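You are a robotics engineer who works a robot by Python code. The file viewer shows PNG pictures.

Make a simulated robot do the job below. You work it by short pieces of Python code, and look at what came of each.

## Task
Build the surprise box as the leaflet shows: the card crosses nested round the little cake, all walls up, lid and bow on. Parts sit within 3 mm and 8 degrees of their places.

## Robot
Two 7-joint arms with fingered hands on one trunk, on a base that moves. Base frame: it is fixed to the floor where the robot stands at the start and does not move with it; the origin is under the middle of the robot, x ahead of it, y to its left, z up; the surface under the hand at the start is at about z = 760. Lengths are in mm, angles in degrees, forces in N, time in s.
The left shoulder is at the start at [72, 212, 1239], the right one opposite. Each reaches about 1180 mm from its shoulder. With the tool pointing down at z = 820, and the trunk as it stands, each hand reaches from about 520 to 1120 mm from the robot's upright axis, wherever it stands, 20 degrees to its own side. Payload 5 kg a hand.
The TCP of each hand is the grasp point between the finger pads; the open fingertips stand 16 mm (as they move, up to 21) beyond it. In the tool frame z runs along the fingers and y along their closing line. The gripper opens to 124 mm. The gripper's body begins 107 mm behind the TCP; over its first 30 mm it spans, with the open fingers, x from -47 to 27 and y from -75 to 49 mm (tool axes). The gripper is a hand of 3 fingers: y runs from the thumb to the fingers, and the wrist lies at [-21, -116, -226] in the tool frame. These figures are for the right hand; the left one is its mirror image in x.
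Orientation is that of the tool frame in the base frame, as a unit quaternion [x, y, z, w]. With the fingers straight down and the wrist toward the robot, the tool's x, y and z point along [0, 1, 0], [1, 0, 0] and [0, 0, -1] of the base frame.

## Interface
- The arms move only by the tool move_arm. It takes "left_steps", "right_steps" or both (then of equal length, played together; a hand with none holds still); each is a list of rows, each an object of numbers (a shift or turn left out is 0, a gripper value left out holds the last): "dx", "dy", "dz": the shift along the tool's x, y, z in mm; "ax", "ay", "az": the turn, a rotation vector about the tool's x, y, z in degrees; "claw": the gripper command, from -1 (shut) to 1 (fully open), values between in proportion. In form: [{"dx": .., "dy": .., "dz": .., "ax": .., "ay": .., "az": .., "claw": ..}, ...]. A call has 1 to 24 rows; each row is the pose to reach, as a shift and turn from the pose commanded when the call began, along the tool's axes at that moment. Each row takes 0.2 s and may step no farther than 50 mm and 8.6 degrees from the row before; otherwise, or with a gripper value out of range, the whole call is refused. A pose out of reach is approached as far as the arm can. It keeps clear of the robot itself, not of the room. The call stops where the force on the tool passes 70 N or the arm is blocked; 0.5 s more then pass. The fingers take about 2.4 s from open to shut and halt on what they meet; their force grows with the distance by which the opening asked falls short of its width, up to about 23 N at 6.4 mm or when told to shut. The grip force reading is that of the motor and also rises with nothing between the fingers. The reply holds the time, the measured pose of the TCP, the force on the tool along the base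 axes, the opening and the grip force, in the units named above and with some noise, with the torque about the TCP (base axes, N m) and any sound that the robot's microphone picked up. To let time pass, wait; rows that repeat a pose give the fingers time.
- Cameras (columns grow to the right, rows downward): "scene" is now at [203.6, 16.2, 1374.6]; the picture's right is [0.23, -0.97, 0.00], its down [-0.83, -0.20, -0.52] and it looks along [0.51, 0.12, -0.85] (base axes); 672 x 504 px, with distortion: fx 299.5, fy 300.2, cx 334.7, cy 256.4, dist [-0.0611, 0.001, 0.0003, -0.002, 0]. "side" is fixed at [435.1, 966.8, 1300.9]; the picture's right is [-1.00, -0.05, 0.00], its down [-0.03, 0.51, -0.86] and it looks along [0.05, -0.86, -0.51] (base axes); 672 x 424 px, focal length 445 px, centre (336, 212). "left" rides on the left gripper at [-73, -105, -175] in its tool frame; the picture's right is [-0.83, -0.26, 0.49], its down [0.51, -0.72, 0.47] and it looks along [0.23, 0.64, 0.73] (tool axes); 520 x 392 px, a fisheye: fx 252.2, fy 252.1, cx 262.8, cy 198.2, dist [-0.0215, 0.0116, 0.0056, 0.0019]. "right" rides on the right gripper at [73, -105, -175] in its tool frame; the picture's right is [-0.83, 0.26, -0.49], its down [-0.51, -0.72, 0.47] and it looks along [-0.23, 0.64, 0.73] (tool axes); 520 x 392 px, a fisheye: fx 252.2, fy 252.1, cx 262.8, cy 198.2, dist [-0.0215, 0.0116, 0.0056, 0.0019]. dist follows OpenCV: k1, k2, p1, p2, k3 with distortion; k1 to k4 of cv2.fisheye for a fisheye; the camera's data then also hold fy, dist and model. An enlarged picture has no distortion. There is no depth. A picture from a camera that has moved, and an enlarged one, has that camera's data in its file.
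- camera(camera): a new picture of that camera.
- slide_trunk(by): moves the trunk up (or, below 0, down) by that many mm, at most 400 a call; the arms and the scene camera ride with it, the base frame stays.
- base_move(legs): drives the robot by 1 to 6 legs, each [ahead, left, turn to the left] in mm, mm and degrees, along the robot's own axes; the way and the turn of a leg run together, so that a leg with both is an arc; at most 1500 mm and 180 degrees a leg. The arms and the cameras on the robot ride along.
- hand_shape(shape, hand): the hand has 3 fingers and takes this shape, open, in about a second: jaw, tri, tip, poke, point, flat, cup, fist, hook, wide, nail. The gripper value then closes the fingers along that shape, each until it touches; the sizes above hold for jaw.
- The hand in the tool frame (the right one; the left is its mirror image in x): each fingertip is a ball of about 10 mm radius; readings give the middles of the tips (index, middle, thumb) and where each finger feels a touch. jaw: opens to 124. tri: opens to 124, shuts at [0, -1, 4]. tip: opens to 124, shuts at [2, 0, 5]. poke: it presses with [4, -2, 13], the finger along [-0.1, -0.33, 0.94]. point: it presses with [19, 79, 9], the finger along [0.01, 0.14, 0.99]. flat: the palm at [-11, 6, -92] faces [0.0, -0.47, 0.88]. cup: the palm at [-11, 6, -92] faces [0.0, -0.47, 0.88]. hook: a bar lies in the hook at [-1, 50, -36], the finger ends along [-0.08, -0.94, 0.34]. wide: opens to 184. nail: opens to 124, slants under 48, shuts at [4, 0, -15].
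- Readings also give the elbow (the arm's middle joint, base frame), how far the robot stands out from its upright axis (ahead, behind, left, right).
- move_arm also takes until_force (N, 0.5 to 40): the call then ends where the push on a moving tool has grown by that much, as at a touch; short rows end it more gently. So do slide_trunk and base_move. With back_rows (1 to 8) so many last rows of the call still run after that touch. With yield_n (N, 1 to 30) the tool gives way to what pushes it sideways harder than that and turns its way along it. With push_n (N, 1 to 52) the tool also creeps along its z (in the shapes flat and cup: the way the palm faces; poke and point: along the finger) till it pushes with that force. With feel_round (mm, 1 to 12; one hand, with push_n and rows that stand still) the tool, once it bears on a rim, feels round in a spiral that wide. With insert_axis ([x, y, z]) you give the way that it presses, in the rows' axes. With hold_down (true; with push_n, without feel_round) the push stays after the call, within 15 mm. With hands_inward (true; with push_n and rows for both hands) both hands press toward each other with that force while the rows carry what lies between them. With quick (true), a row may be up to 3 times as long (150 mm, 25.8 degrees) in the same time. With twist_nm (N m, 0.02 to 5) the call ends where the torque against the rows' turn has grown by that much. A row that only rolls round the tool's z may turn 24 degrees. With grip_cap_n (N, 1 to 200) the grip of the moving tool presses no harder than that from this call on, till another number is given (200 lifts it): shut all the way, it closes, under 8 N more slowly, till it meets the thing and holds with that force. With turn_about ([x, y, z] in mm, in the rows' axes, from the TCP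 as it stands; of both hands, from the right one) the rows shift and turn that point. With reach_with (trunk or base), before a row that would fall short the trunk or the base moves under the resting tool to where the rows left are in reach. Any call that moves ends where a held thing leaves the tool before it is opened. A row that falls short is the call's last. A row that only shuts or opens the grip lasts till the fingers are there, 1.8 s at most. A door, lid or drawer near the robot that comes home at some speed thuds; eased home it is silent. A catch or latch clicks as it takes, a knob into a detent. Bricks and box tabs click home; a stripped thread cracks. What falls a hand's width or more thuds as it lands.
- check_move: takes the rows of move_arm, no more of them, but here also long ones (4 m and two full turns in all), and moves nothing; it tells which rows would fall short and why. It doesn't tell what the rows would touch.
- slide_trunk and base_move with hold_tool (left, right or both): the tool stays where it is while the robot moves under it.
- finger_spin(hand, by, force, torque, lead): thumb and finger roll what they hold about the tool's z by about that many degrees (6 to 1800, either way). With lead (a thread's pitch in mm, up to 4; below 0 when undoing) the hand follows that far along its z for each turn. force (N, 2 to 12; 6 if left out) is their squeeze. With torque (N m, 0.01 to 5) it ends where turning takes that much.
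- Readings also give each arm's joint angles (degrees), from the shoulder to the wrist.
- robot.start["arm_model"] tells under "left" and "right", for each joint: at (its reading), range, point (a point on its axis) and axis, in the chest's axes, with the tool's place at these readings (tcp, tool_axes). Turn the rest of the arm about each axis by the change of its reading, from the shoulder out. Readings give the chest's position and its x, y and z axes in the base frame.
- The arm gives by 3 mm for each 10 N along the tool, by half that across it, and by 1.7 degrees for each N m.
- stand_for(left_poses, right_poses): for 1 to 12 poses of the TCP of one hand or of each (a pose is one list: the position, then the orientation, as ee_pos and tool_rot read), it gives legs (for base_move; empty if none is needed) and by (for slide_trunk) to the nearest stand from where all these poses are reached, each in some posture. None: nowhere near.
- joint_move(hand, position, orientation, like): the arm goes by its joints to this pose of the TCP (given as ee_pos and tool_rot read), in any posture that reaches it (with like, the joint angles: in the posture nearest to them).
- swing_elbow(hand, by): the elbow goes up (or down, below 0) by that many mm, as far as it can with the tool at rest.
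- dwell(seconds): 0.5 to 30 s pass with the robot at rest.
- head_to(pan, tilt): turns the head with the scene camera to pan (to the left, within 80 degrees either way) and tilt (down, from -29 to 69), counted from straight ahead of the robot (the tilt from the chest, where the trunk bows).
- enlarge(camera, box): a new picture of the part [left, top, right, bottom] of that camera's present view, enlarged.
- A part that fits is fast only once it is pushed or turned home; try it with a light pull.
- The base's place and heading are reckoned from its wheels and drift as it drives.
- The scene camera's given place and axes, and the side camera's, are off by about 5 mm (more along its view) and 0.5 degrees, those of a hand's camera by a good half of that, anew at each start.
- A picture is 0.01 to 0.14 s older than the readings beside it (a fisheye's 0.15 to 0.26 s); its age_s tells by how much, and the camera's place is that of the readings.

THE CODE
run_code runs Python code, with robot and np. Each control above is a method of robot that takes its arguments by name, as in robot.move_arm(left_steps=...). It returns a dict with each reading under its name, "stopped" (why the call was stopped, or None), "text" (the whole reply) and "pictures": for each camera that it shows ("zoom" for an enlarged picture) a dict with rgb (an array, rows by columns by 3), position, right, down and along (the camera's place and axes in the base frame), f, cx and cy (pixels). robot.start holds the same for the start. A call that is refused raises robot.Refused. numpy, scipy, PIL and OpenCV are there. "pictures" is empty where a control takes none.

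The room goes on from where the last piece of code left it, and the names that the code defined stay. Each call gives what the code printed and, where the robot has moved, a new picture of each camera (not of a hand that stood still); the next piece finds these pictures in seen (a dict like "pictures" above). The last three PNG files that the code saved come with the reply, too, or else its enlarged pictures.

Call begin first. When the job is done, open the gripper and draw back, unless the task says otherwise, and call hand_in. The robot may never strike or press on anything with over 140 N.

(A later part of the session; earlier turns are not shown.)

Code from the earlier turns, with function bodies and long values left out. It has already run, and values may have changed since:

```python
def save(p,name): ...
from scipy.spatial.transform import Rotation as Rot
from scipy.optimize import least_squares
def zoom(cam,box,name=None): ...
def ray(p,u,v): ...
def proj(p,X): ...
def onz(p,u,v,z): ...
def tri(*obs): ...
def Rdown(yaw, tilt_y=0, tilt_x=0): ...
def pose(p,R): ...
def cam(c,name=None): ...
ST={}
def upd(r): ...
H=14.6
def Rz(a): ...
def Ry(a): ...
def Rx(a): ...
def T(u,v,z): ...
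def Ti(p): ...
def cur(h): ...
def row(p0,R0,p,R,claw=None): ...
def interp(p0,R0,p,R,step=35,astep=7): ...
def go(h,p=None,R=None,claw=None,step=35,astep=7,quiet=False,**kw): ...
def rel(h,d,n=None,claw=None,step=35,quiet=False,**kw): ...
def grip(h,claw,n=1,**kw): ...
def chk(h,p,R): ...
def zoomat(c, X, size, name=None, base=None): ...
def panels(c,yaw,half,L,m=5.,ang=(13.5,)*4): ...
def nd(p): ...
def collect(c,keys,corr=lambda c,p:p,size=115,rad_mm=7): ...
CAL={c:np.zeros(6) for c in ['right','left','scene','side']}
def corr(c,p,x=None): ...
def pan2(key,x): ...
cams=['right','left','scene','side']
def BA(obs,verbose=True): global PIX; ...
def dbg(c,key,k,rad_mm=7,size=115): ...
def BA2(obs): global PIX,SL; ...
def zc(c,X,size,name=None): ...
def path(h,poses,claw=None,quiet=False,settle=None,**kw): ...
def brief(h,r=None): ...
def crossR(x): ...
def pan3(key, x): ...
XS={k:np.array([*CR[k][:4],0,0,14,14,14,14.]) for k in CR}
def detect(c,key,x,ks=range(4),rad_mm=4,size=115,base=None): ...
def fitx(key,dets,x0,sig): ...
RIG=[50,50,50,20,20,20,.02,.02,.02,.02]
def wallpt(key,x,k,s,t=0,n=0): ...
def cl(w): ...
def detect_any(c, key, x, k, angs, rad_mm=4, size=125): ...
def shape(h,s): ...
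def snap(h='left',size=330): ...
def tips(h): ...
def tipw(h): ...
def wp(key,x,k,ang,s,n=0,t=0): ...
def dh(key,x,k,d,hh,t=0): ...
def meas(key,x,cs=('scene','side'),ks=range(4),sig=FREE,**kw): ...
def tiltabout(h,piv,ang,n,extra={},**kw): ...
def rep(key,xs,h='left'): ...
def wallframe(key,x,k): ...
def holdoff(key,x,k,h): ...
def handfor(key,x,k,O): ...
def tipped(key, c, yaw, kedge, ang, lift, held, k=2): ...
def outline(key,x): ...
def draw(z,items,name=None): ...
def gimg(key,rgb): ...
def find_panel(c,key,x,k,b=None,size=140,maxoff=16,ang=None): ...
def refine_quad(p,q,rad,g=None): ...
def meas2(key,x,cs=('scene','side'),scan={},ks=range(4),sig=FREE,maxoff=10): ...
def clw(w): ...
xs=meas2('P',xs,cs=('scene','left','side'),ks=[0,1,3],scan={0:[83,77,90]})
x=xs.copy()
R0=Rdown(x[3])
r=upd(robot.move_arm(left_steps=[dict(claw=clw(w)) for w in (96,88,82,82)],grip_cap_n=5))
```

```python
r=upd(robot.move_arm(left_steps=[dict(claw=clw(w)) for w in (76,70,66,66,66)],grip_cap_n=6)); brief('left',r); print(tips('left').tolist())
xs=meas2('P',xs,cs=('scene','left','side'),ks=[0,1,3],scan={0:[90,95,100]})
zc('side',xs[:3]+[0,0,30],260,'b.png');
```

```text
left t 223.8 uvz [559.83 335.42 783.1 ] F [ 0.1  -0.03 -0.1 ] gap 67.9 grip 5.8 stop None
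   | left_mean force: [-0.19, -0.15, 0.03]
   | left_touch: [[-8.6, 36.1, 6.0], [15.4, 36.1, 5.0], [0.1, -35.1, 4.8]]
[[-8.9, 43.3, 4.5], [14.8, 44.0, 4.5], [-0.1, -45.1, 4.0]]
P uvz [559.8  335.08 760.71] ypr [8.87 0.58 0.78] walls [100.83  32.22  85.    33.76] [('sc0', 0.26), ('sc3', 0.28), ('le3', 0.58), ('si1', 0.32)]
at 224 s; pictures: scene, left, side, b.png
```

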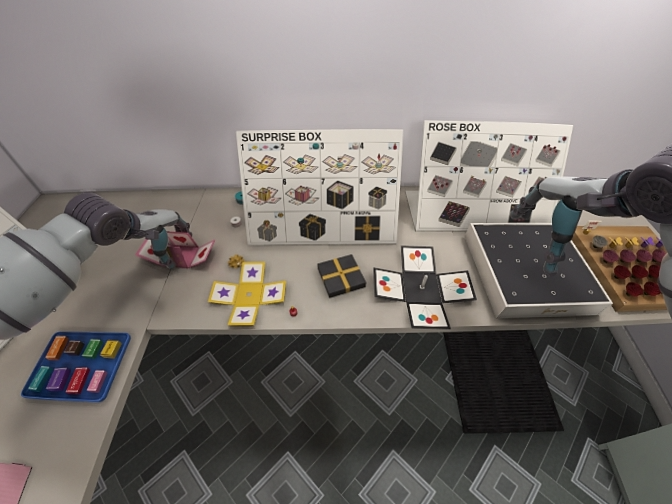

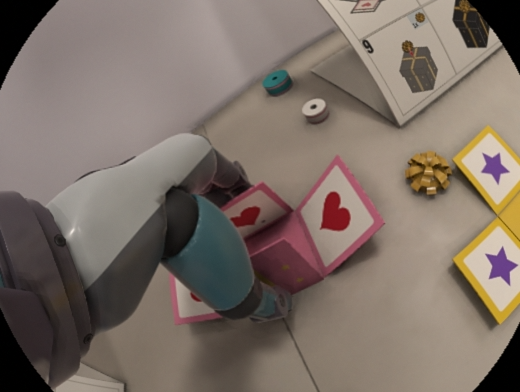

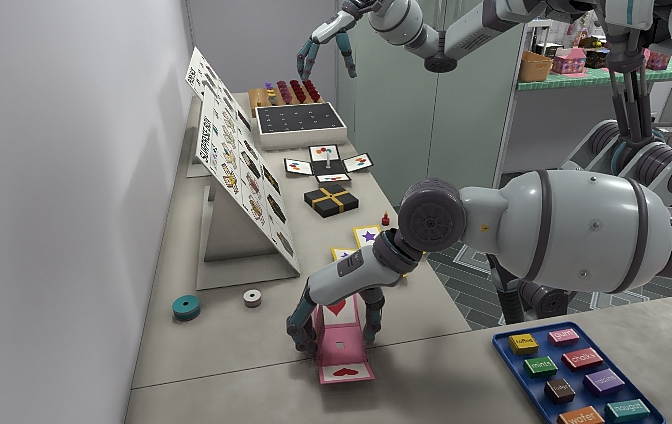

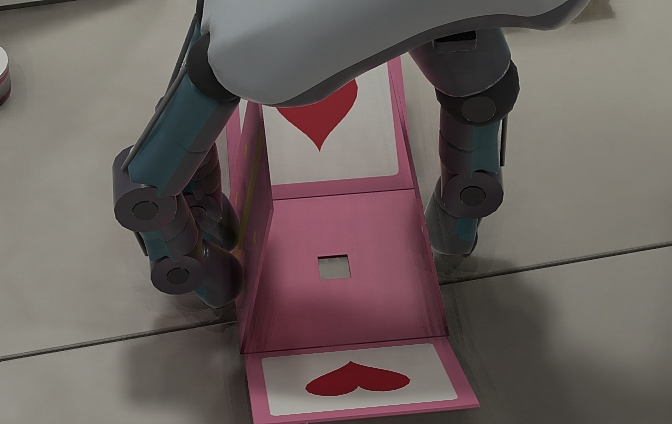

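```python
grip('left',clw(58),2,grip_cap_n=6)
rel('left',[0,0,15],n=5)
x0=xs.copy(); x0[2]+=15; x0[6]=x0[8]=101
xs=meas2('P',x0,cs=('scene','left','side'),ks=[1,3],maxoff=16)
print(chk('left',T(456,-312,860),Rdown(12)))
print(chk('left',T(456,-312,783),Rdown(12)))
```

```text
left t 224.4 uvz [559.83 335.42 783.1 ] F [-1.12 -0.33  0.2 ] gap 67.6 grip 6.0 stop None
   | left_mean force: [-0.01, -0.11, 0.25]
   | left_touch: [[-9.6, 35.7, 5.7], [14.9, 35.9, 5.3], [0.2, -34.9, 5.8]]
left t 225.9 uvz [558.87 334.53 797.  ] F [-0.32 -0.43 -0.9 ] gap 67.6 grip 5.9 stop None
   | left_mean force: [0.32, -0.18, -0.12]
   | left_touch: [[-8.4, 36.1, 5.6], [15.3, 36.1, 5.5], [0.1, -36.3, 5.0]]
P uvz [559.36 334.47 775.27] ypr [8.85 0.59 0.83] walls [101.    32.47 101.    32.94] [('sc3', 0.17), ('le3', 0.24), ('si1', 0.11)]
every row is in reach
left fingertips at the last pose, as now bent (base frame): [[566.0, -186.0, 856.0], [562.0, -162.0, 857.0], [478.0, -196.0, 858.0]]
every row is in reach
left fingertips at the last pose, as now bent (base frame): [[566.0, -186.0, 779.0], [562.0, -162.0, 780.0], [478.0, -196.0, 781.0]]
at 226 s; pictures: scene, left, side, 884_zoom.png, 886_zoom.png, 887_zoom.png
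```

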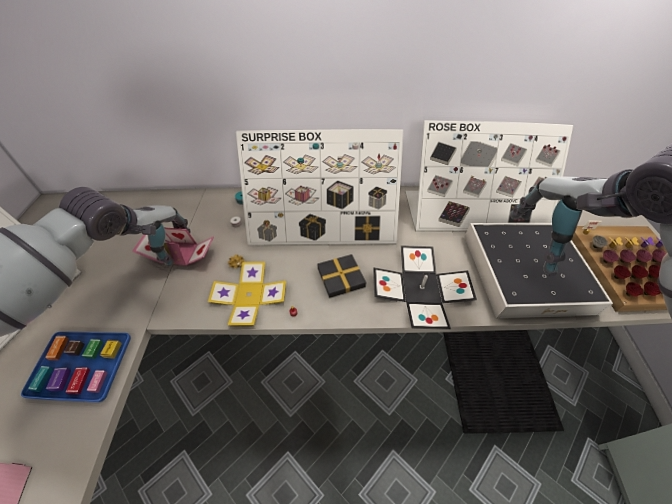

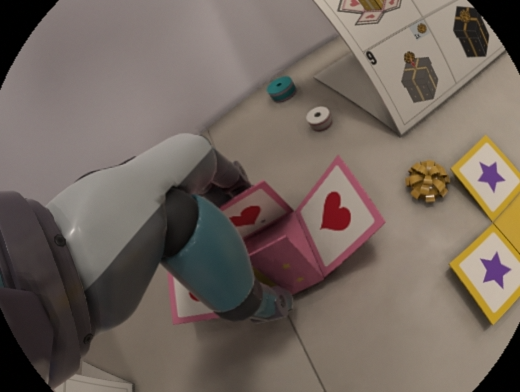

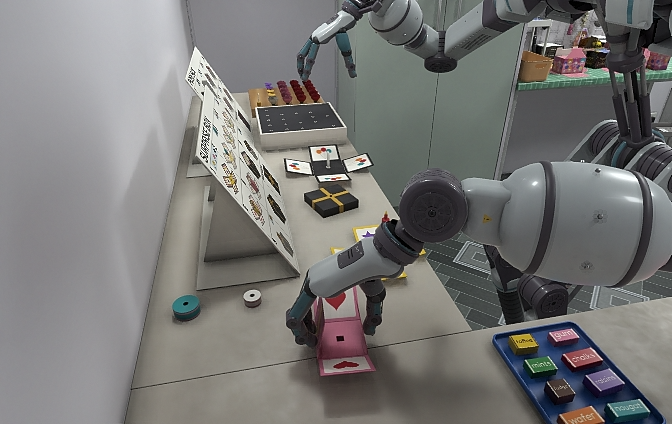

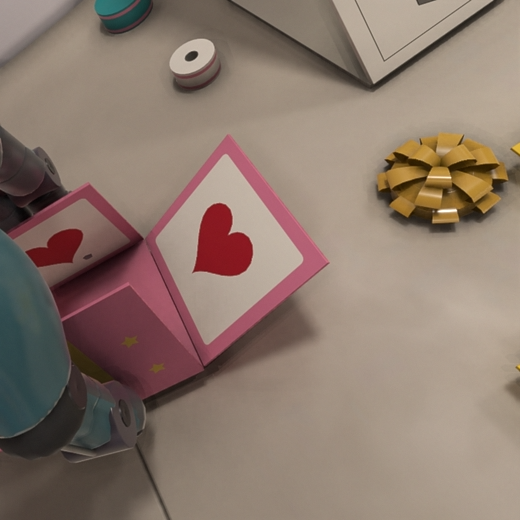

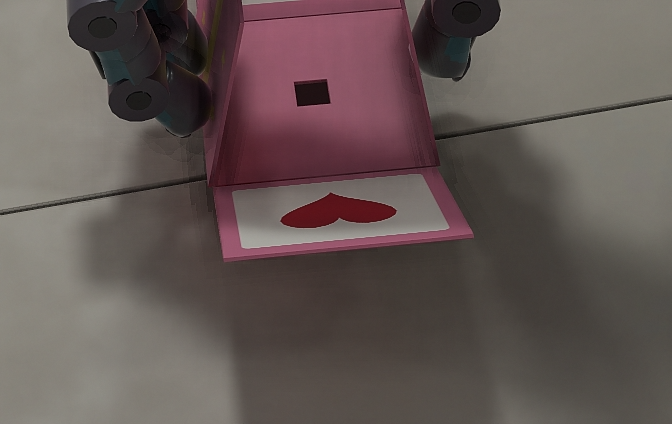

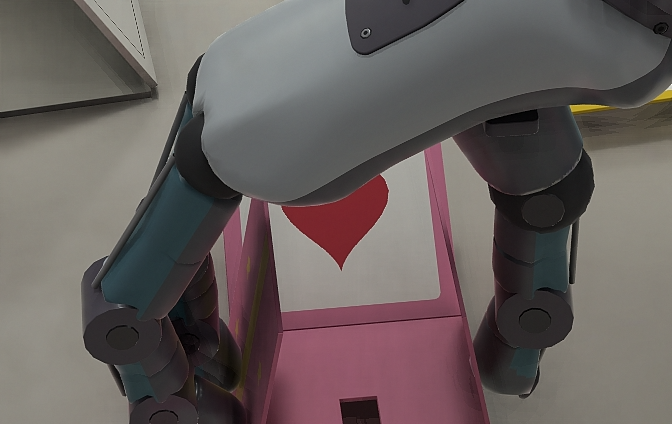

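```python
rel('left',[0,0,85],step=20,quiet=True)
go('right',T(510,-530,900),Rdown(H+65),claw=cl(30),quiet=True)
XS['K']=meas2('K',XS['K'],cs=('scene','side'),sig=RIG); xkr=meas2('K',XS['K'],cs=('right',),sig=RIG)
K0=XS['K'][:3]
za=zc('right',K0+[0,0,22],80,'a.png'); zb=zc('side',K0+[0,0,22],80,'b.png'); zd=zc('scene',K0+[0,0,22],80,'c.png')
```

```text
K uvz [ 455.91 -312.02  760.64] ypr [12.09  0.01  0.  ] walls [14. 14. 14. 14.] [('sc0', 0.05), ('sc1', 0.06), ('sc2', 0.05), ('sc3', 0.04), ('si0', 0.02), ('si1', 0.03), ('si2', 0.06), ('si3', 0.02)]
K uvz [ 455.76 -311.37  761.53] ypr [12.   -0.16 -0.08] walls [14. 14. 14. 14.] [('ri0', 0.06), ('ri1', 0.06), ('ri2', 0.04), ('ri3', 0.04)]
at 230 s; pictures: scene, right, left, side, a.png, b.png, c.png
```

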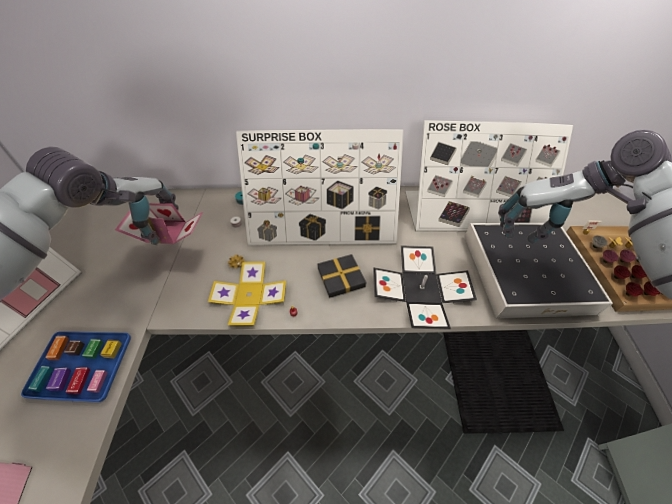

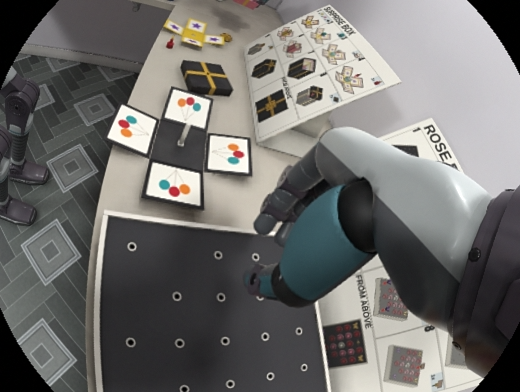

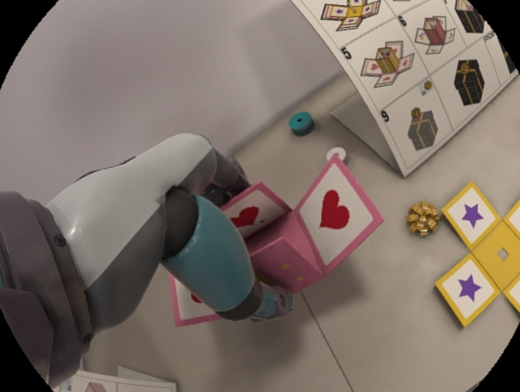

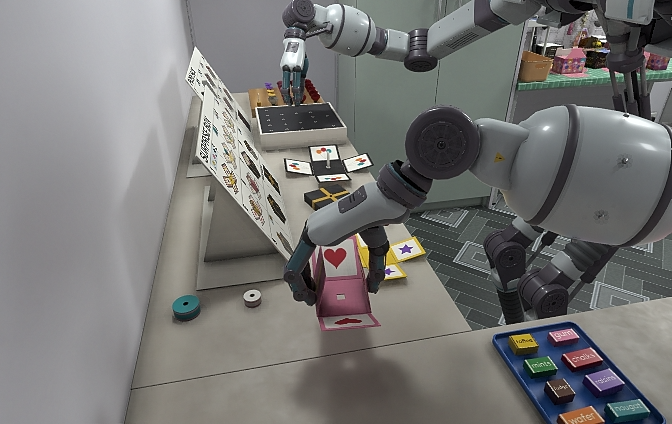

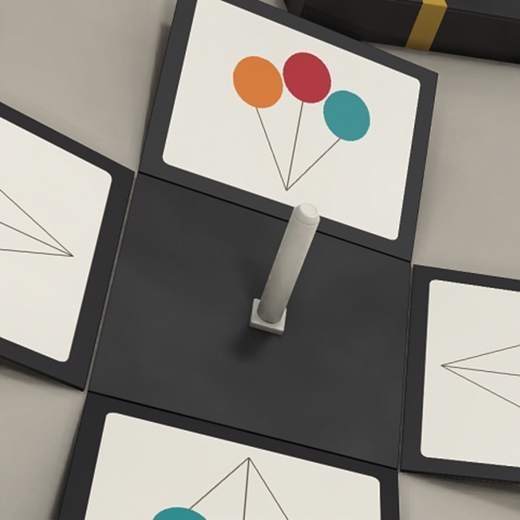

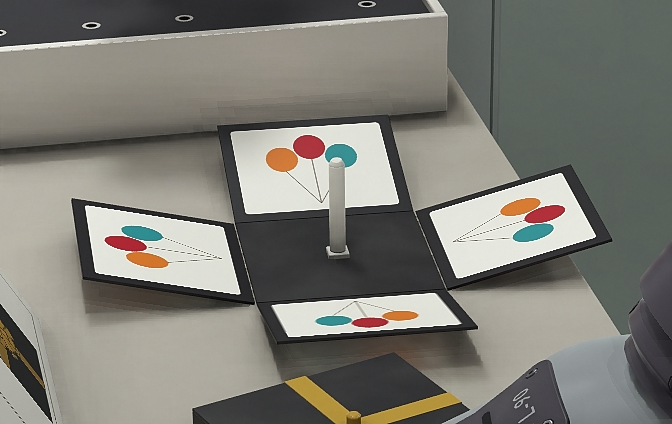

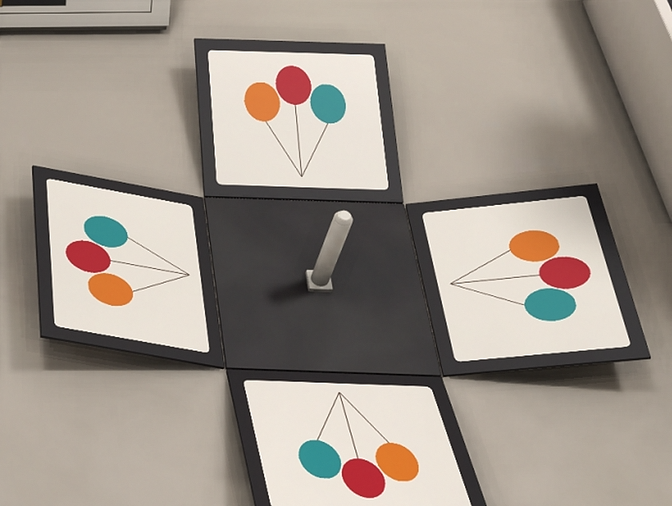

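```python
PT,e_=tri((zb,337.3,160.3),(zd,344,216.5)); print('post top',Ti(PT),e_, Ti(tri((za,307,213),(zd,344,216.5))[0]))
print('plinth',[Ti(onz(za,*a,764.5)) for a in [(255,298),(287,306),(283,331),(250,322)]])
def xof(R,p,walls):
    return np.array([*p,*Rot.from_matrix(R).as_euler('ZYX',degrees=True),*walls],float)
def inhand(x,h): p,R=cur(h); return R.T@(x[:3]-p),R.T@crossR(x),x[6:].copy()
def xnow(IH,h): p,R=cur(h); return xof(R@IH[1],p+R@IH[0],IH[2])
def handto(IH,c,yaw): R=Rz(yaw)@IH[1].T; return np.array(c)-R@IH[0],R
x0=xs.copy(); x0[2]+=85
xs=meas2('P',x0,cs=('scene','left','side'),ks=[1,3])
IH=inhand(xs,'left'); print(IH[0])
p,R=handto(IH,K0+[0,0,100],XS['K'][3])
go('left',T(470,100,p[2]),R,step=25,quiet=True); go('left',p,R,step=25,quiet=True)
p,R=handto(IH,K0+[0,0,60],XS['K'][3]); go('left',p,R,step=10); print(ST['left_elbow'])
```

```text
post top [ 455.54 -311.88  809.18] [0.1, 0.1] [ 455.39 -311.81  809.48]
plinth [array([ 451.11, -306.6 ,  764.5 ]), array([ 460.8 , -306.35,  764.5 ]), array([ 460.11, -316.86,  764.5 ]), array([ 450.25, -316.69,  764.5 ])]
P uvz [557.63 332.92 861.03] ypr [ 9.74 -0.19 -0.65] walls [101.    32.47 101.    33.29] [('sc3', 0.35), ('le3', 0.66)]
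[-1.03 -1.15 20.37]
   off by 2.3 0.2
left t 238.3 uvz [ 457.71 -313.29  842.1 ] F [ 0.07 -0.12 -1.1 ] gap 67.4 grip 5.7 stop None
   | left_mean force: [-0.01, 0.07, -0.64]
   | left_touch: [[-8.8, 35.7, 6.7], [15.0, 36.0, 5.9], [0.1, -35.8, 4.8]]
   off by 2.3 0.1
[215.4, 182.1, 923.0]
at 238 s; pictures: scene, left, side, 919_zoom.png, 920_zoom.png, 922_zoom.png
```

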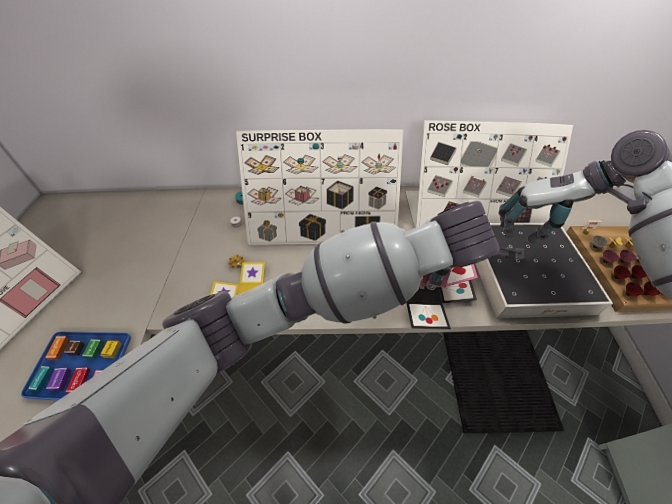

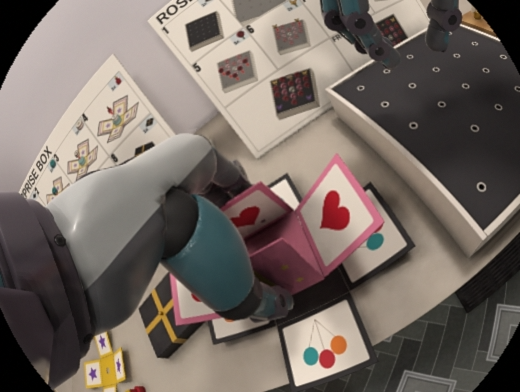

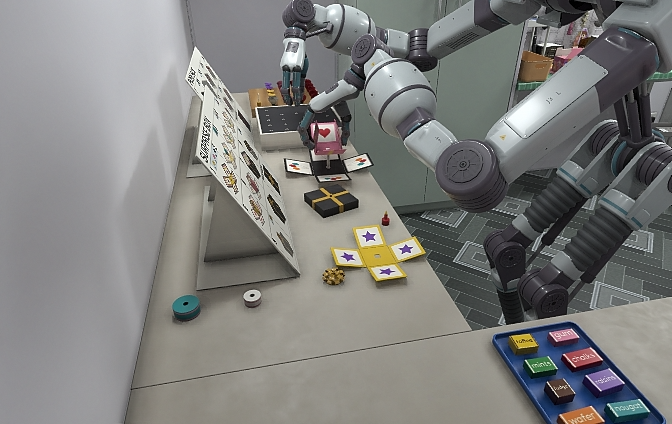

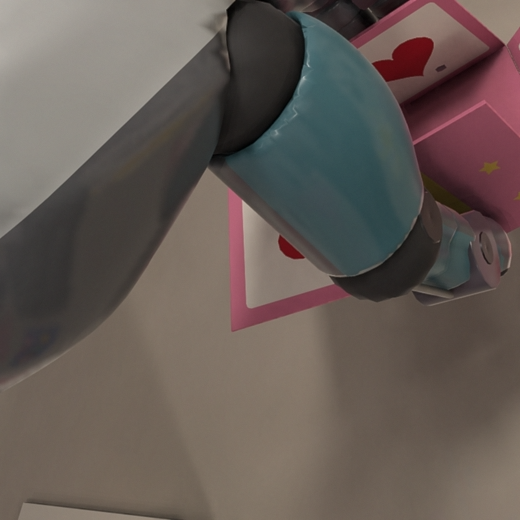

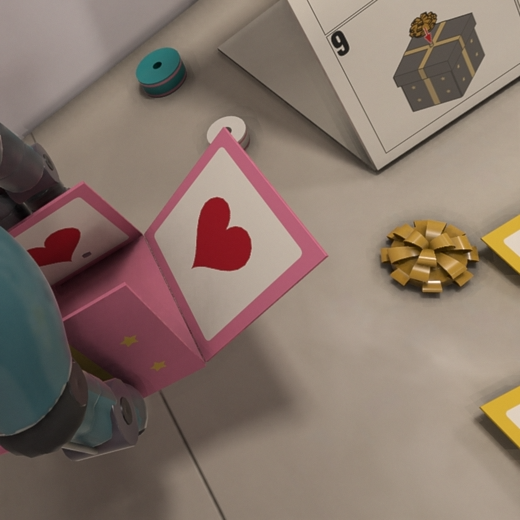

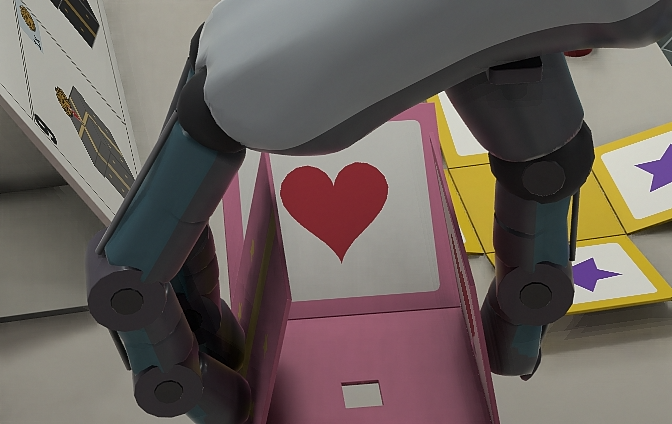

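```python
r=upd(robot.swing_elbow(hand='left',by=70)); print(ST['left_elbow']); upd(robot.dwell(seconds=.6))
EX={c:np.zeros(6) for c in cams}
CAL0={c:CAL[c].copy() for c in cams}
def reg(c,key='K',x=None,ks=range(4),keep=False,sp=2.,sa=.25):
    x=XS[key] if x is None else x
    if not keep: CAL[c]=CAL0[c].copy()
    b=corr(c,cam(c)); d=sum([find_panel(c,key,x,k,b,maxoff=6) for k in ks],[])
    if not d: print('reg',c,'nothing'); return
    P=pan3(key,x)
    def res(e,full=False):
        o=[]
        for _,z,k,q in d:
            z2=corr(c,z,e); o.append(((proj(z2,P[k])-q)*((P[k]-z['position'])@z['along'])[:,None]/z['f']).ravel())
        return o if full else np.concatenate(o+[e/np.array([sp]*3+[sa]*3)*.1])
    s=least_squares(res,np.zeros(6),loss='soft_l1',f_scale=.2); CAL[c]=CAL[c]+s.x
    print('reg',c,s.x,[(a[2],round(float(np.sqrt((r**2).mean())),2)) for a,r in zip(d,res(s.x,True))])
def unreg():
    for c in cams: CAL[c]=CAL0[c].copy()
reg('right'); reg('left'); reg('side')
x0=xnow(IH,'left')
xs=meas2('P',x0,cs=('right','left','side'),ks=[1,3],maxoff=6)
def sq(x,w,z=0): return x[:3]+np.array([[w,w,z],[w,-w,z],[-w,-w,z],[-w,w,z]])@crossR(x).T
za=zc('right',xs[:3],70); zb=zc('side',xs[:3],80)
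for z,n in((za,'a.png'),(zb,'b.png')): draw(z,[(Q,(0,255,0)) for Q in outline('P',xs)]+[(sq(xs,6),(0,255,0)),([[*PT[:2],xs[2]]],(0,0,255))],n)
```

```text
[255.8, 217.0, 984.1]
reg right [ 0.06  1.06  0.43 -0.01 -0.1   0.04] [(2, 0.03), (3, 0.02)]
reg left [-0.54  0.5  -0.28  0.04  0.06  0.09] [(2, 0.01)]
reg side [-0.23 -0.32  0.09 -0.01  0.01 -0.01] [(0, 0.02), (1, 0.05), (2, 0.06)]
P uvz [ 457.72 -312.25  818.32] ypr [12.45 -0.13 -0.26] walls [101.    31.9  101.    32.81] [('ri1', 0.05), ('ri3', 0.15), ('le3', 0.13), ('si3', 0.52)]
at 240 s; pictures: scene, side, a.png, b.png
```

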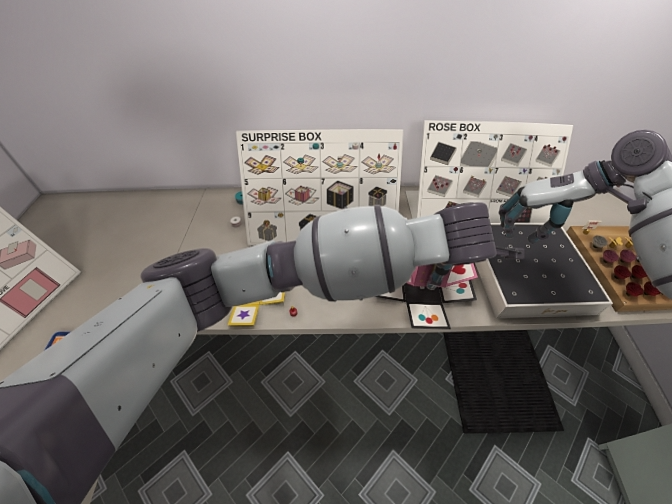

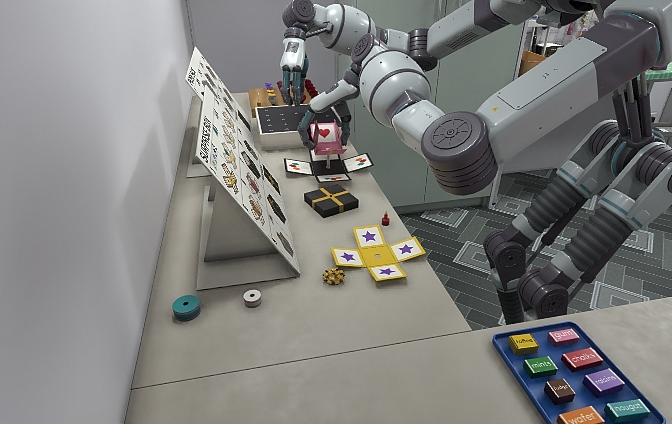

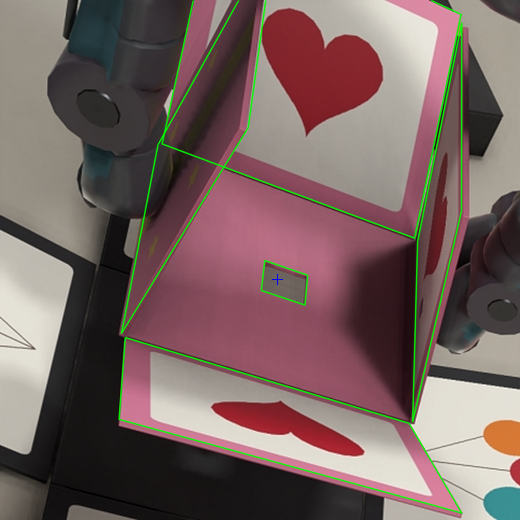

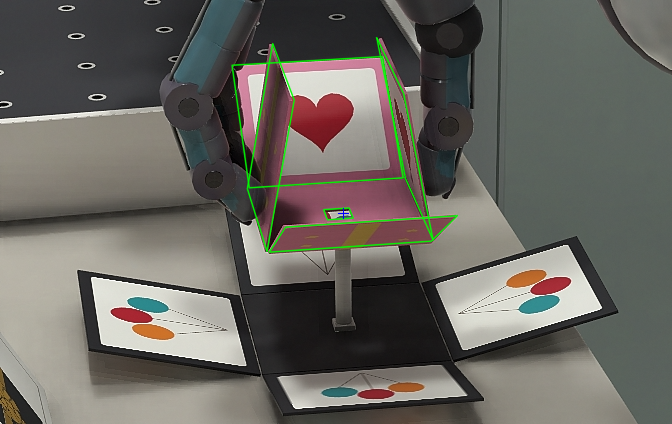

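```python
TG=np.array([*T(455.7,-311.95,0)[:2],0])
def servo(key,xs,h,z,yaw,step=4,level=True,**kw):
    # move hand so the measured cross goes to the post axis at height z
    p,R=cur(h); dR=Rz(yaw)@crossR(xs).T if level else Rz(yaw-xs[3]); c=TG+[0,0,z]
    return go(h,c+dR@(p-xs[:3]),dR@R,step=step,**kw)
def look(key,IH,h='left',cs=('right','left','side'),regs=('right','left'),ks=[1,3],show=True):
    for c in regs: reg(c)
    xs=meas2(key,xnow(IH,h),cs=cs,ks=ks,maxoff=5)
    if show:
        za=zc('right',xs[:3],50); zb=zc('side',xs[:3],80)
        draw(za,[(sq(xs,6),(0,255,0))],'a.png'); draw(zb,[],'b.png')
    return xs
servo('P',xs,'left',816,12.09); IH=inhand(np.r_[TG+[0,0,816],12.09,0,0,xs[6:]],'left')
xs=look('P',IH,show=False); IH=inhand(xs,'left')
if np.linalg.norm(xs[:2]-TG[:2])<1.6:
    servo('P',xs,'left',790,12.09,until_force=3); upd(robot.dwell(seconds=.6))
    xs=look('P',IH); IH=inhand(xs,'left')
```

```text
left t 240.8 uvz [ 456.97 -311.76  839.1 ] F [ 1.14 -0.4  -1.1 ] gap 68.6 grip 6.2 stop None
   | left_mean force: [0.2, 0.0, -0.4]
   | left_touch: [[-8.7, 36.2, 5.9], [15.9, 35.7, 6.9], [0.0, -36.2, 6.0]]
reg right [ 0.06  1.01  0.31 -0.01 -0.1   0.04] [(2, 0.03), (3, 0.02)]
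reg left [-0.04  2.36 -0.6  -0.03  0.02  0.26] [(2, 0.02)]
P uvz [ 455.62 -311.31  816.15] ypr [11.23 -0.04  0.34] walls [101.    31.68 101.    32.81] [('ri1', 0.16), ('ri3', 0.13), ('le3', 0.19), ('si3', 0.42)]
left t 242.6 uvz [ 455.66 -312.03  810.7 ] F [ 0.05 -0.22 -0.7 ] gap 68.6 grip 5.8 stop None
   | left_touch: [[-7.9, 35.8, 6.5], [14.8, 36.0, 6.0], [0.1, -36.2, 5.9]]
   off by 2.7 0.4
reg right [ 0.06  1.06  0.39 -0.   -0.1   0.04] [(0, 0.04), (2, 0.03), (3, 0.02)]
reg left [-0.41  0.51 -0.52 -0.04  0.01  0.01] [(2, 0.01)]
P uvz [ 455.85 -311.82  789.74] ypr [11.82 -0.16 -0.26] walls [101.    31.68 101.    32.78] [('ri3', 0.06), ('le3', 0.06), ('si3', 0.15)]
at 243 s; pictures: scene, left, side, a.png, b.png
```

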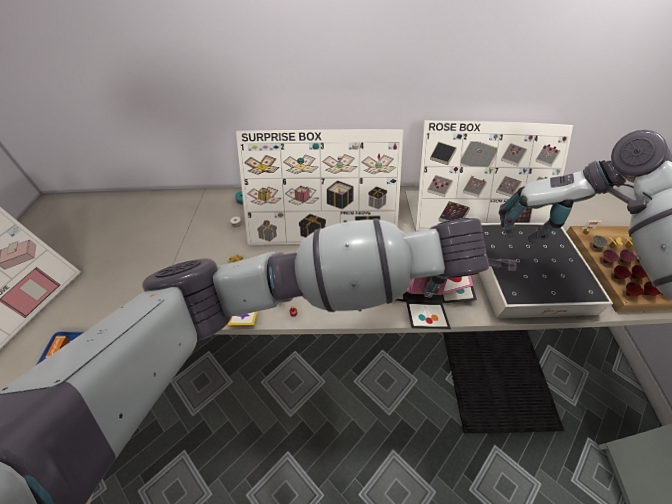

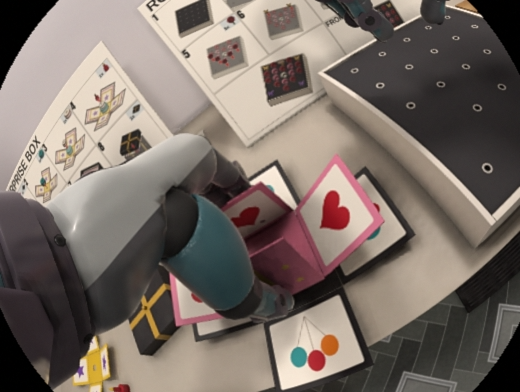

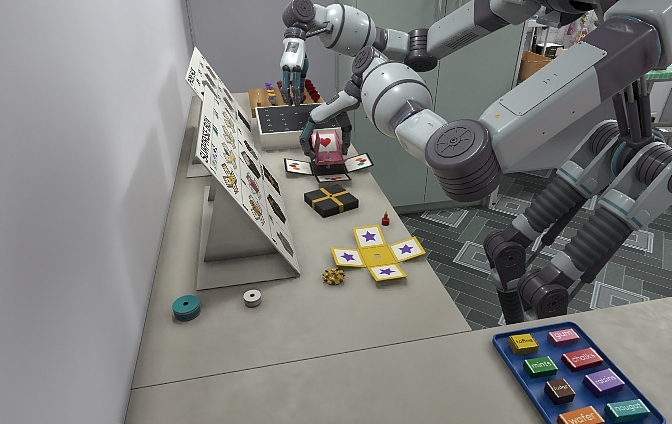

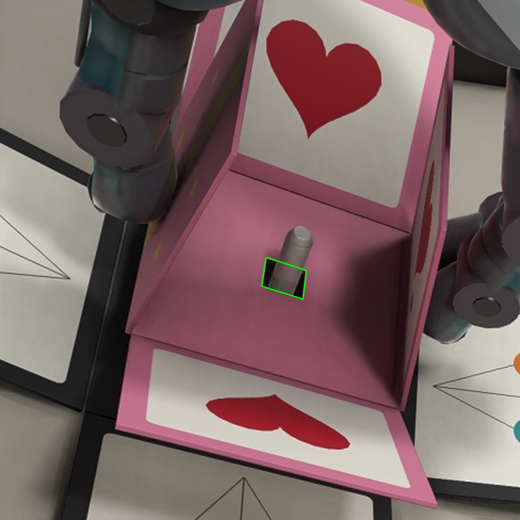

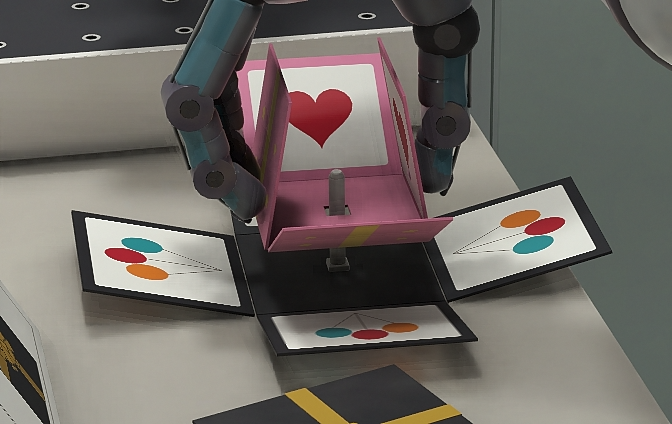

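```python
servo('P',xs,'left',768,12.09,step=3,until_force=3); upd(robot.dwell(seconds=.6))
xs=look('P',IH,show=False); IH=inhand(xs,'left')
if np.linalg.norm(xs[:2]-TG[:2])>.5:
    servo('P',xs,'left',xs[2],12.09); xs=look('P',IH,show=False); IH=inhand(xs,'left')
servo('P',xs,'left',760,12.09,step=.8,until_force=2.5); r=upd(robot.dwell(seconds=.6)); brief('left',r)
xs=look('P',IH)
```

```text
left t 245.2 uvz [ 456.43 -312.65  790.5 ] F [ 0.7  -0.08  0.1 ] gap 68.6 grip 5.5 stop None
   | left_touch: [[-8.0, 35.4, 6.0], [15.8, 36.0, 5.1], [0.1, -35.7, 6.1]]
reg right [ 0.18  0.84 -0.13 -0.06 -0.07  0.02] [(2, 0.03)]
reg left [ 0.89  0.78  0.08  0.11 -0.01  0.19] [(2, 0.08)]
P uvz [ 455.94 -312.1   768.38] ypr [12.3  -0.12  0.37] walls [101.    31.68 101.    32.8 ] [('ri3', 0.09), ('le3', 0.08), ('si3', 0.07)]
left t 248.2 uvz [ 457.19 -312.12  784.5 ] F [ 0.65 -0.27  2.5 ] gap 67.2 grip 6.4 stop None
   | left_touch: [[-9.3, 36.3, 6.2], [14.9, 35.6, 6.4], [0.4, -35.9, 4.8]]
   off by 2.4 0.3
left t 248.8 uvz [ 457.19 -312.12  784.3 ] F [-0.56 -0.16  2.7 ] gap 67.3 grip 5.7 stop None
   | left_mean force: [0.05, -0.16, 1.66]
   | left_touch: [[-9.2, 37.0, 5.5], [16.3, 35.7, 5.6], [0.3, -35.3, 4.6]]
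reg right [ 0.   -1.97 -1.78 -0.36  0.08 -0.25] [(1, 2.74), (2, 0.12)]
reg left [-1.17 -0.33 -0.43 -0.08  0.07 -0.11] [(2, 0.08)]
P uvz [ 455.98 -311.12  761.84] ypr [11.24 -0.02 -0.26] walls [101.    31.68 101.    32.82] [('ri3', 0.14), ('le3', 0.14), ('si3', 0.14)]
at 249 s; pictures: scene, left, side, a.png, b.png
```

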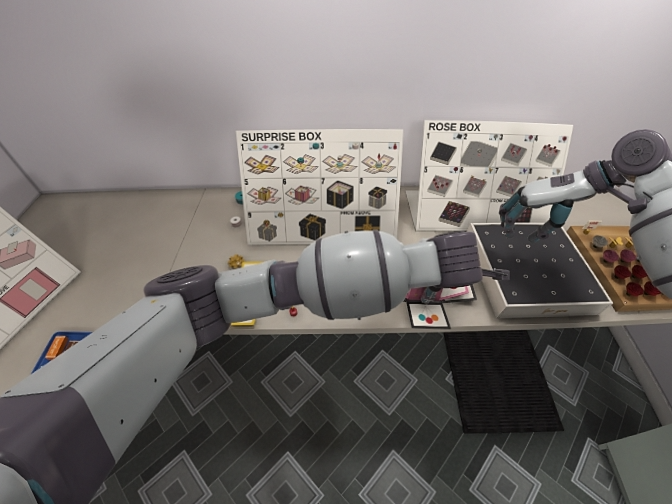

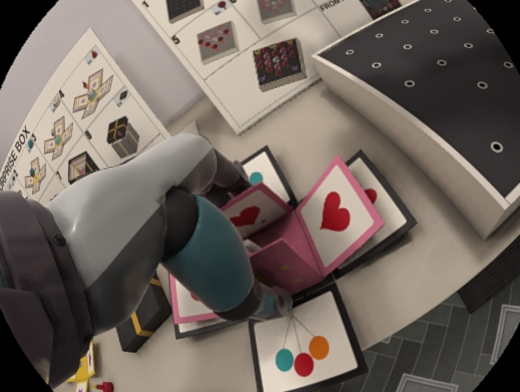

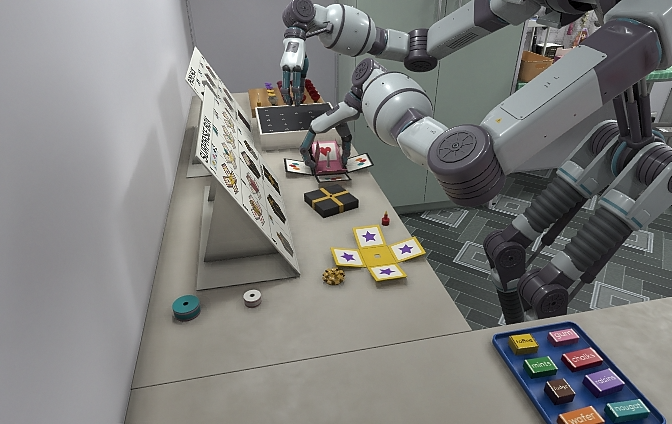

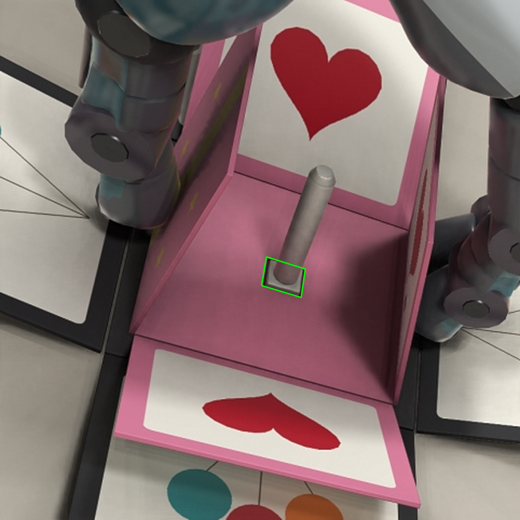

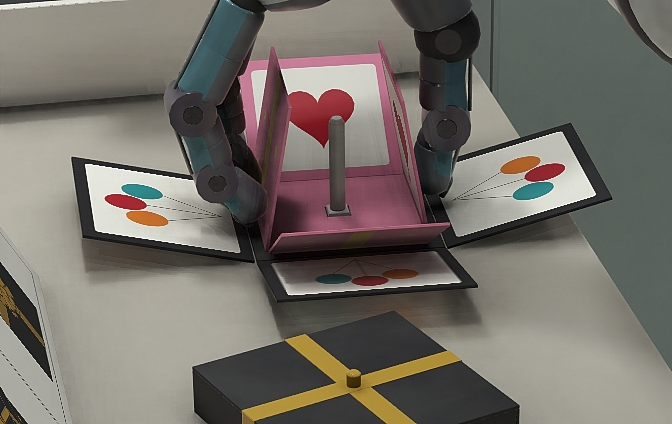

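```python
grip('left',clw(76),3); rel('left',[0,0,3],quiet=True); grip('left',clw(84),2)
rel('left',[0,0,110],step=12)
shape('left','jaw'); grip('left',cl(4),4,grip_cap_n=200); print(tips('left').tolist())
unreg()
XS['K']=meas2('K',XS['K'],cs=('side','scene','right'),ks=[0,2],sig=[5,5,.2,3,.1,.1,3,3,3,3])
x0=xs.copy(); x0[3]=12
xs=meas2('P',x0,cs=('right','side','left'),scan={0:[100,93],2:[100,93]})
zc('side',xs[:3]+[0,0,50],200,'a.png'); zc('right',xs[:3]+[0,0,30],170,'b.png');
```

```text
left t 250.4 uvz [ 456.01 -311.09  782.9 ] F [-0.36  0.2  -0.2 ] gap 76.1 grip 0.0 stop None
   | left_mean force: [0.23, -0.08, 1.02]
left t 251.9 uvz [ 455.31 -312.56  785.8 ] F [0.17 0.27 0.1 ] gap 83.1 grip 0.0 stop None
   | left_mean force: [0.28, -0.16, 0.05]
left t 254.4 uvz [ 457.52 -312.42  895.1 ] F [ 0.14 -0.24 -0.1 ] gap 83.1 grip 0.2 stop None
   | left_mean force: [-0.23, 0.39, 0.51]
jaw 113.5 [[-8.6, 70.0, 4.1], [16.0, 72.3, 4.7], [0.2, -72.6, 2.6]]
left t 260.5 uvz [ 457.55 -312.32  894.8 ] F [ 0.72 -0.4  -0.4 ] gap 4.9 grip 0.1 stop None
   | left_mean force: [0.05, 0.11, -0.06]
[[-8.9, 11.1, 4.7], [14.3, 12.5, 5.1], [0.0, -13.3, 2.6]]
K uvz [ 456.03 -311.23  761.16] ypr [12.19 -0.04  0.01] walls [13.91 14.   13.93 14.  ] [('si0', 0.09), ('si2', 0.13), ('sc2', 0.45), ('ri0', 0.21), ('ri2', 0.22)]
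P uvz [ 456.07 -312.22  763.02] ypr [11.3  -0.07  1.3 ] walls [101.    29.65 101.    34.09] [('ri1', 0.12), ('ri3', 1.2), ('si3', 0.4), ('le3', 0.92)]
at 261 s; pictures: scene, left, side, a.png, b.png
```

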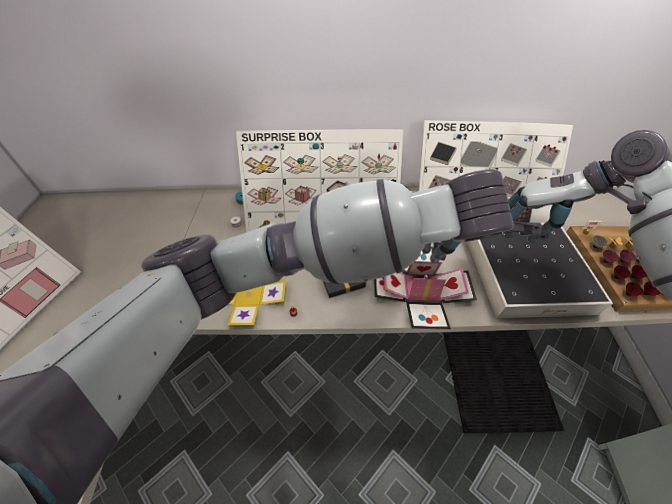

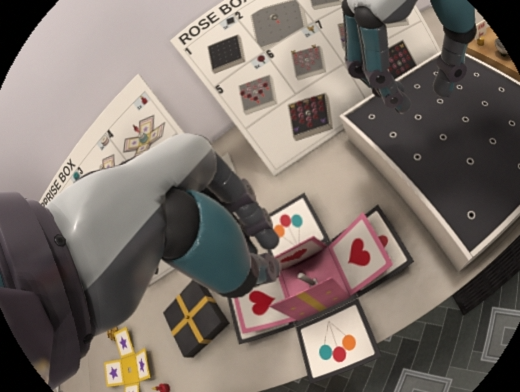

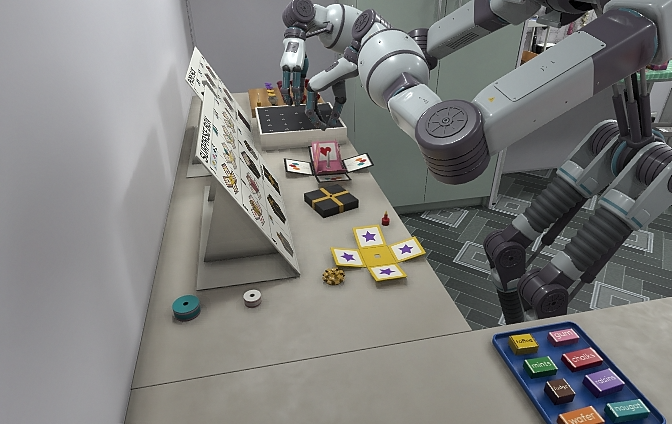

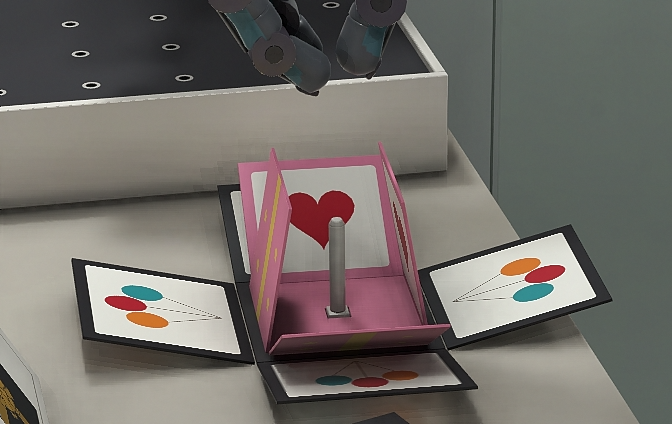

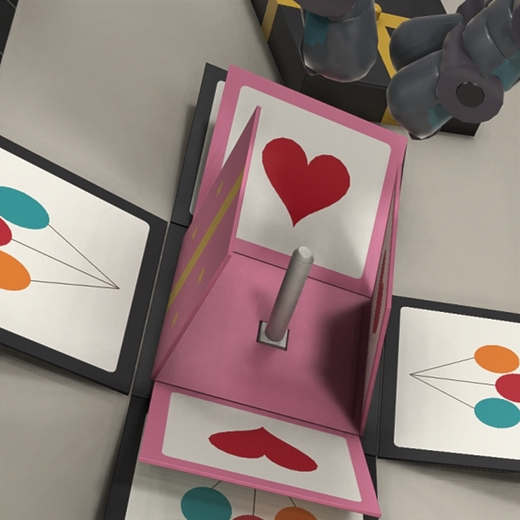

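```python
unreg(); XS['K']=np.array([*T(455.9,-312.0,760.65),12.09,0,0,14,14,14,14.])
C=np.array([*TG[:2],762.2]); R0=Rdown(12.1); off=Rz(12.1)@[-2.5,-2,0]
grip('left',cl(0.5),2)
go('left',C+off+[0,0,88],R0,step=12,quiet=True); go('left',C+off+[0,0,72],R0,step=4,until_force=2.5)
zc('side',C+[0,0,50],200,'a.png')
def rows_claw(h,L,**kw):
    p0,R0_=cur(h); r=upd(robot.move_arm(**{h+'_steps':[row(p0,R0_,p,R,c) for p,R,c in L]},**kw)); brief(h,r); return r
p0,_=cur('left')
rows_claw('left',[(p0,R0,cl(w)) for w in (10,20,30,40,40)])
zc('side',C+[0,0,50],200,'b.png');
```

```text
left t 261.6 uvz [ 457.55 -312.32  894.8 ] F [0.  0.  0.5] gap 0.1 grip 22.7 stop None
   | left_mean force: [-0.26, 0.08, 0.1]
   off by 2.2 0.4
left t 264.7 uvz [ 452.45 -312.85  833.2 ] F [0.18 0.68 0.3 ] gap 0.1 grip 22.6 stop None
left t 273.4 uvz [ 452.55 -312.88  833.3 ] F [0.22 0.05 0.7 ] gap 35.9 grip 0.0 stop None
   | left_mean force: [0.04, 0.02, 0.03]
at 273 s; pictures: scene, left, side, a.png, b.png
```

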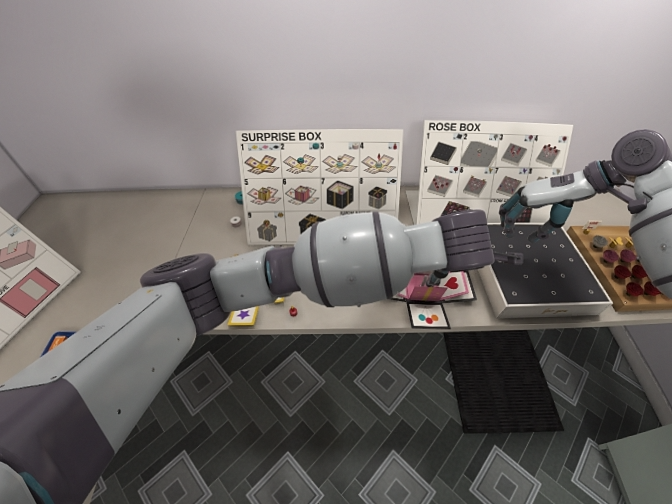

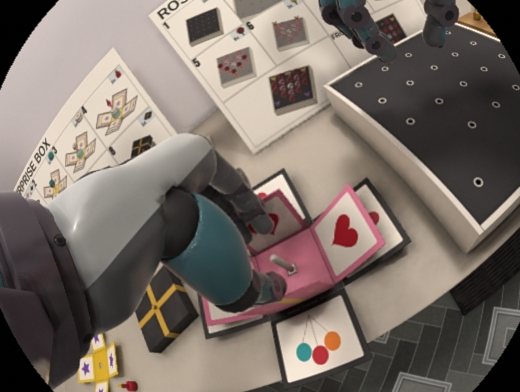

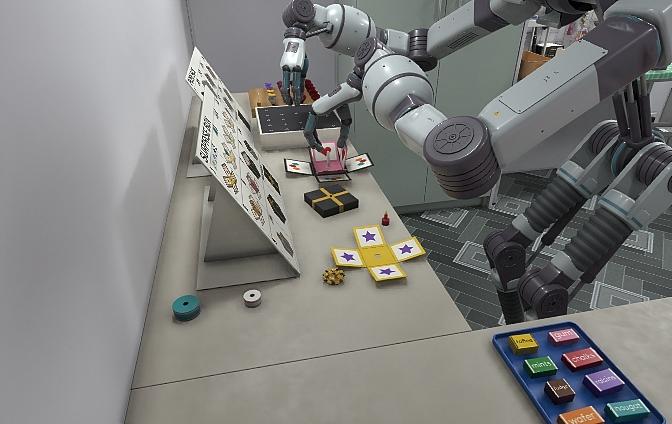

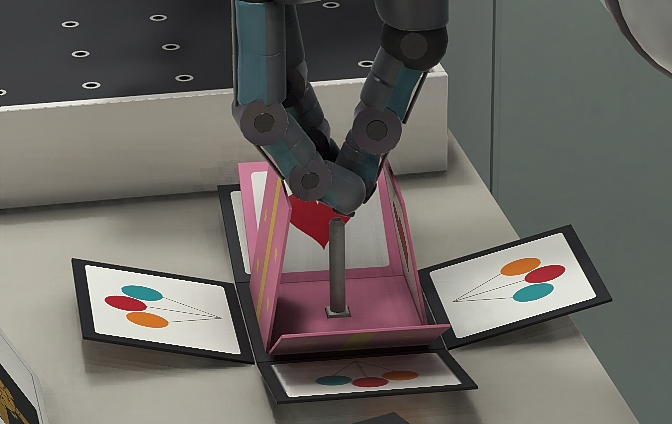

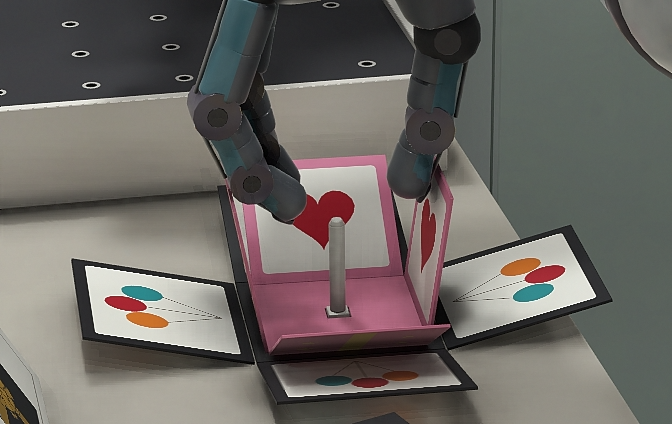

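```python
off=Rz(12.1)@[-1,-2,0]
L=[(C+off+[0,0,h+4.5],R0,cl(w)) for w,h in [(46,64),(53,61),(60,60),(67,59),(74,58.5),(81,58),(88,57),(95,56),(102,54.5),(109,53),(116,51),(123,49),(124,47),(124,47),(124,47)]]
rows_claw('left',L)
go('left',C+off+[0,0,35+4],R0,step=2,until_force=2.5)
zc('side',C+[0,0,50],200,'a.png')
rel('left',[0,0,80],step=15,quiet=True); go('left',T(440,0,900),Rdown(H),quiet=True)
x0=np.r_[C,12,0,0,32,32,32,33.]
xs=meas2('P',x0,cs=('scene','side'),scan={0:[32,38,27],2:[32,38,27]})
zc('scene',C,250,'b.png'); zc('side',C,250,'c.png');
```

```text
left t 277.9 uvz [ 454.7  -313.75  813.7 ] F [ 0.27  0.65 -0.2 ] gap 119.1 grip 0.1 stop None
   | left_mean force: [-0.27, 0.18, 0.11]
left t 279.8 uvz [ 453.85 -313.42  800.4 ] F [-0.85 -0.09  0.1 ] gap 119.0 grip 0.1 stop None
   off by 4.4 0.4
P uvz [ 455.88 -311.49  761.91] ypr [11.21  0.04  0.01] walls [32.37 31.73 31.14 33.09] [('sc0', 0.11), ('sc1', 0.09), ('sc2', 0.11), ('sc3', 0.15), ('si0', 0.17), ('si2', 0.13)]
at 284 s; pictures: scene, left, side, a.png, b.png, c.png
```

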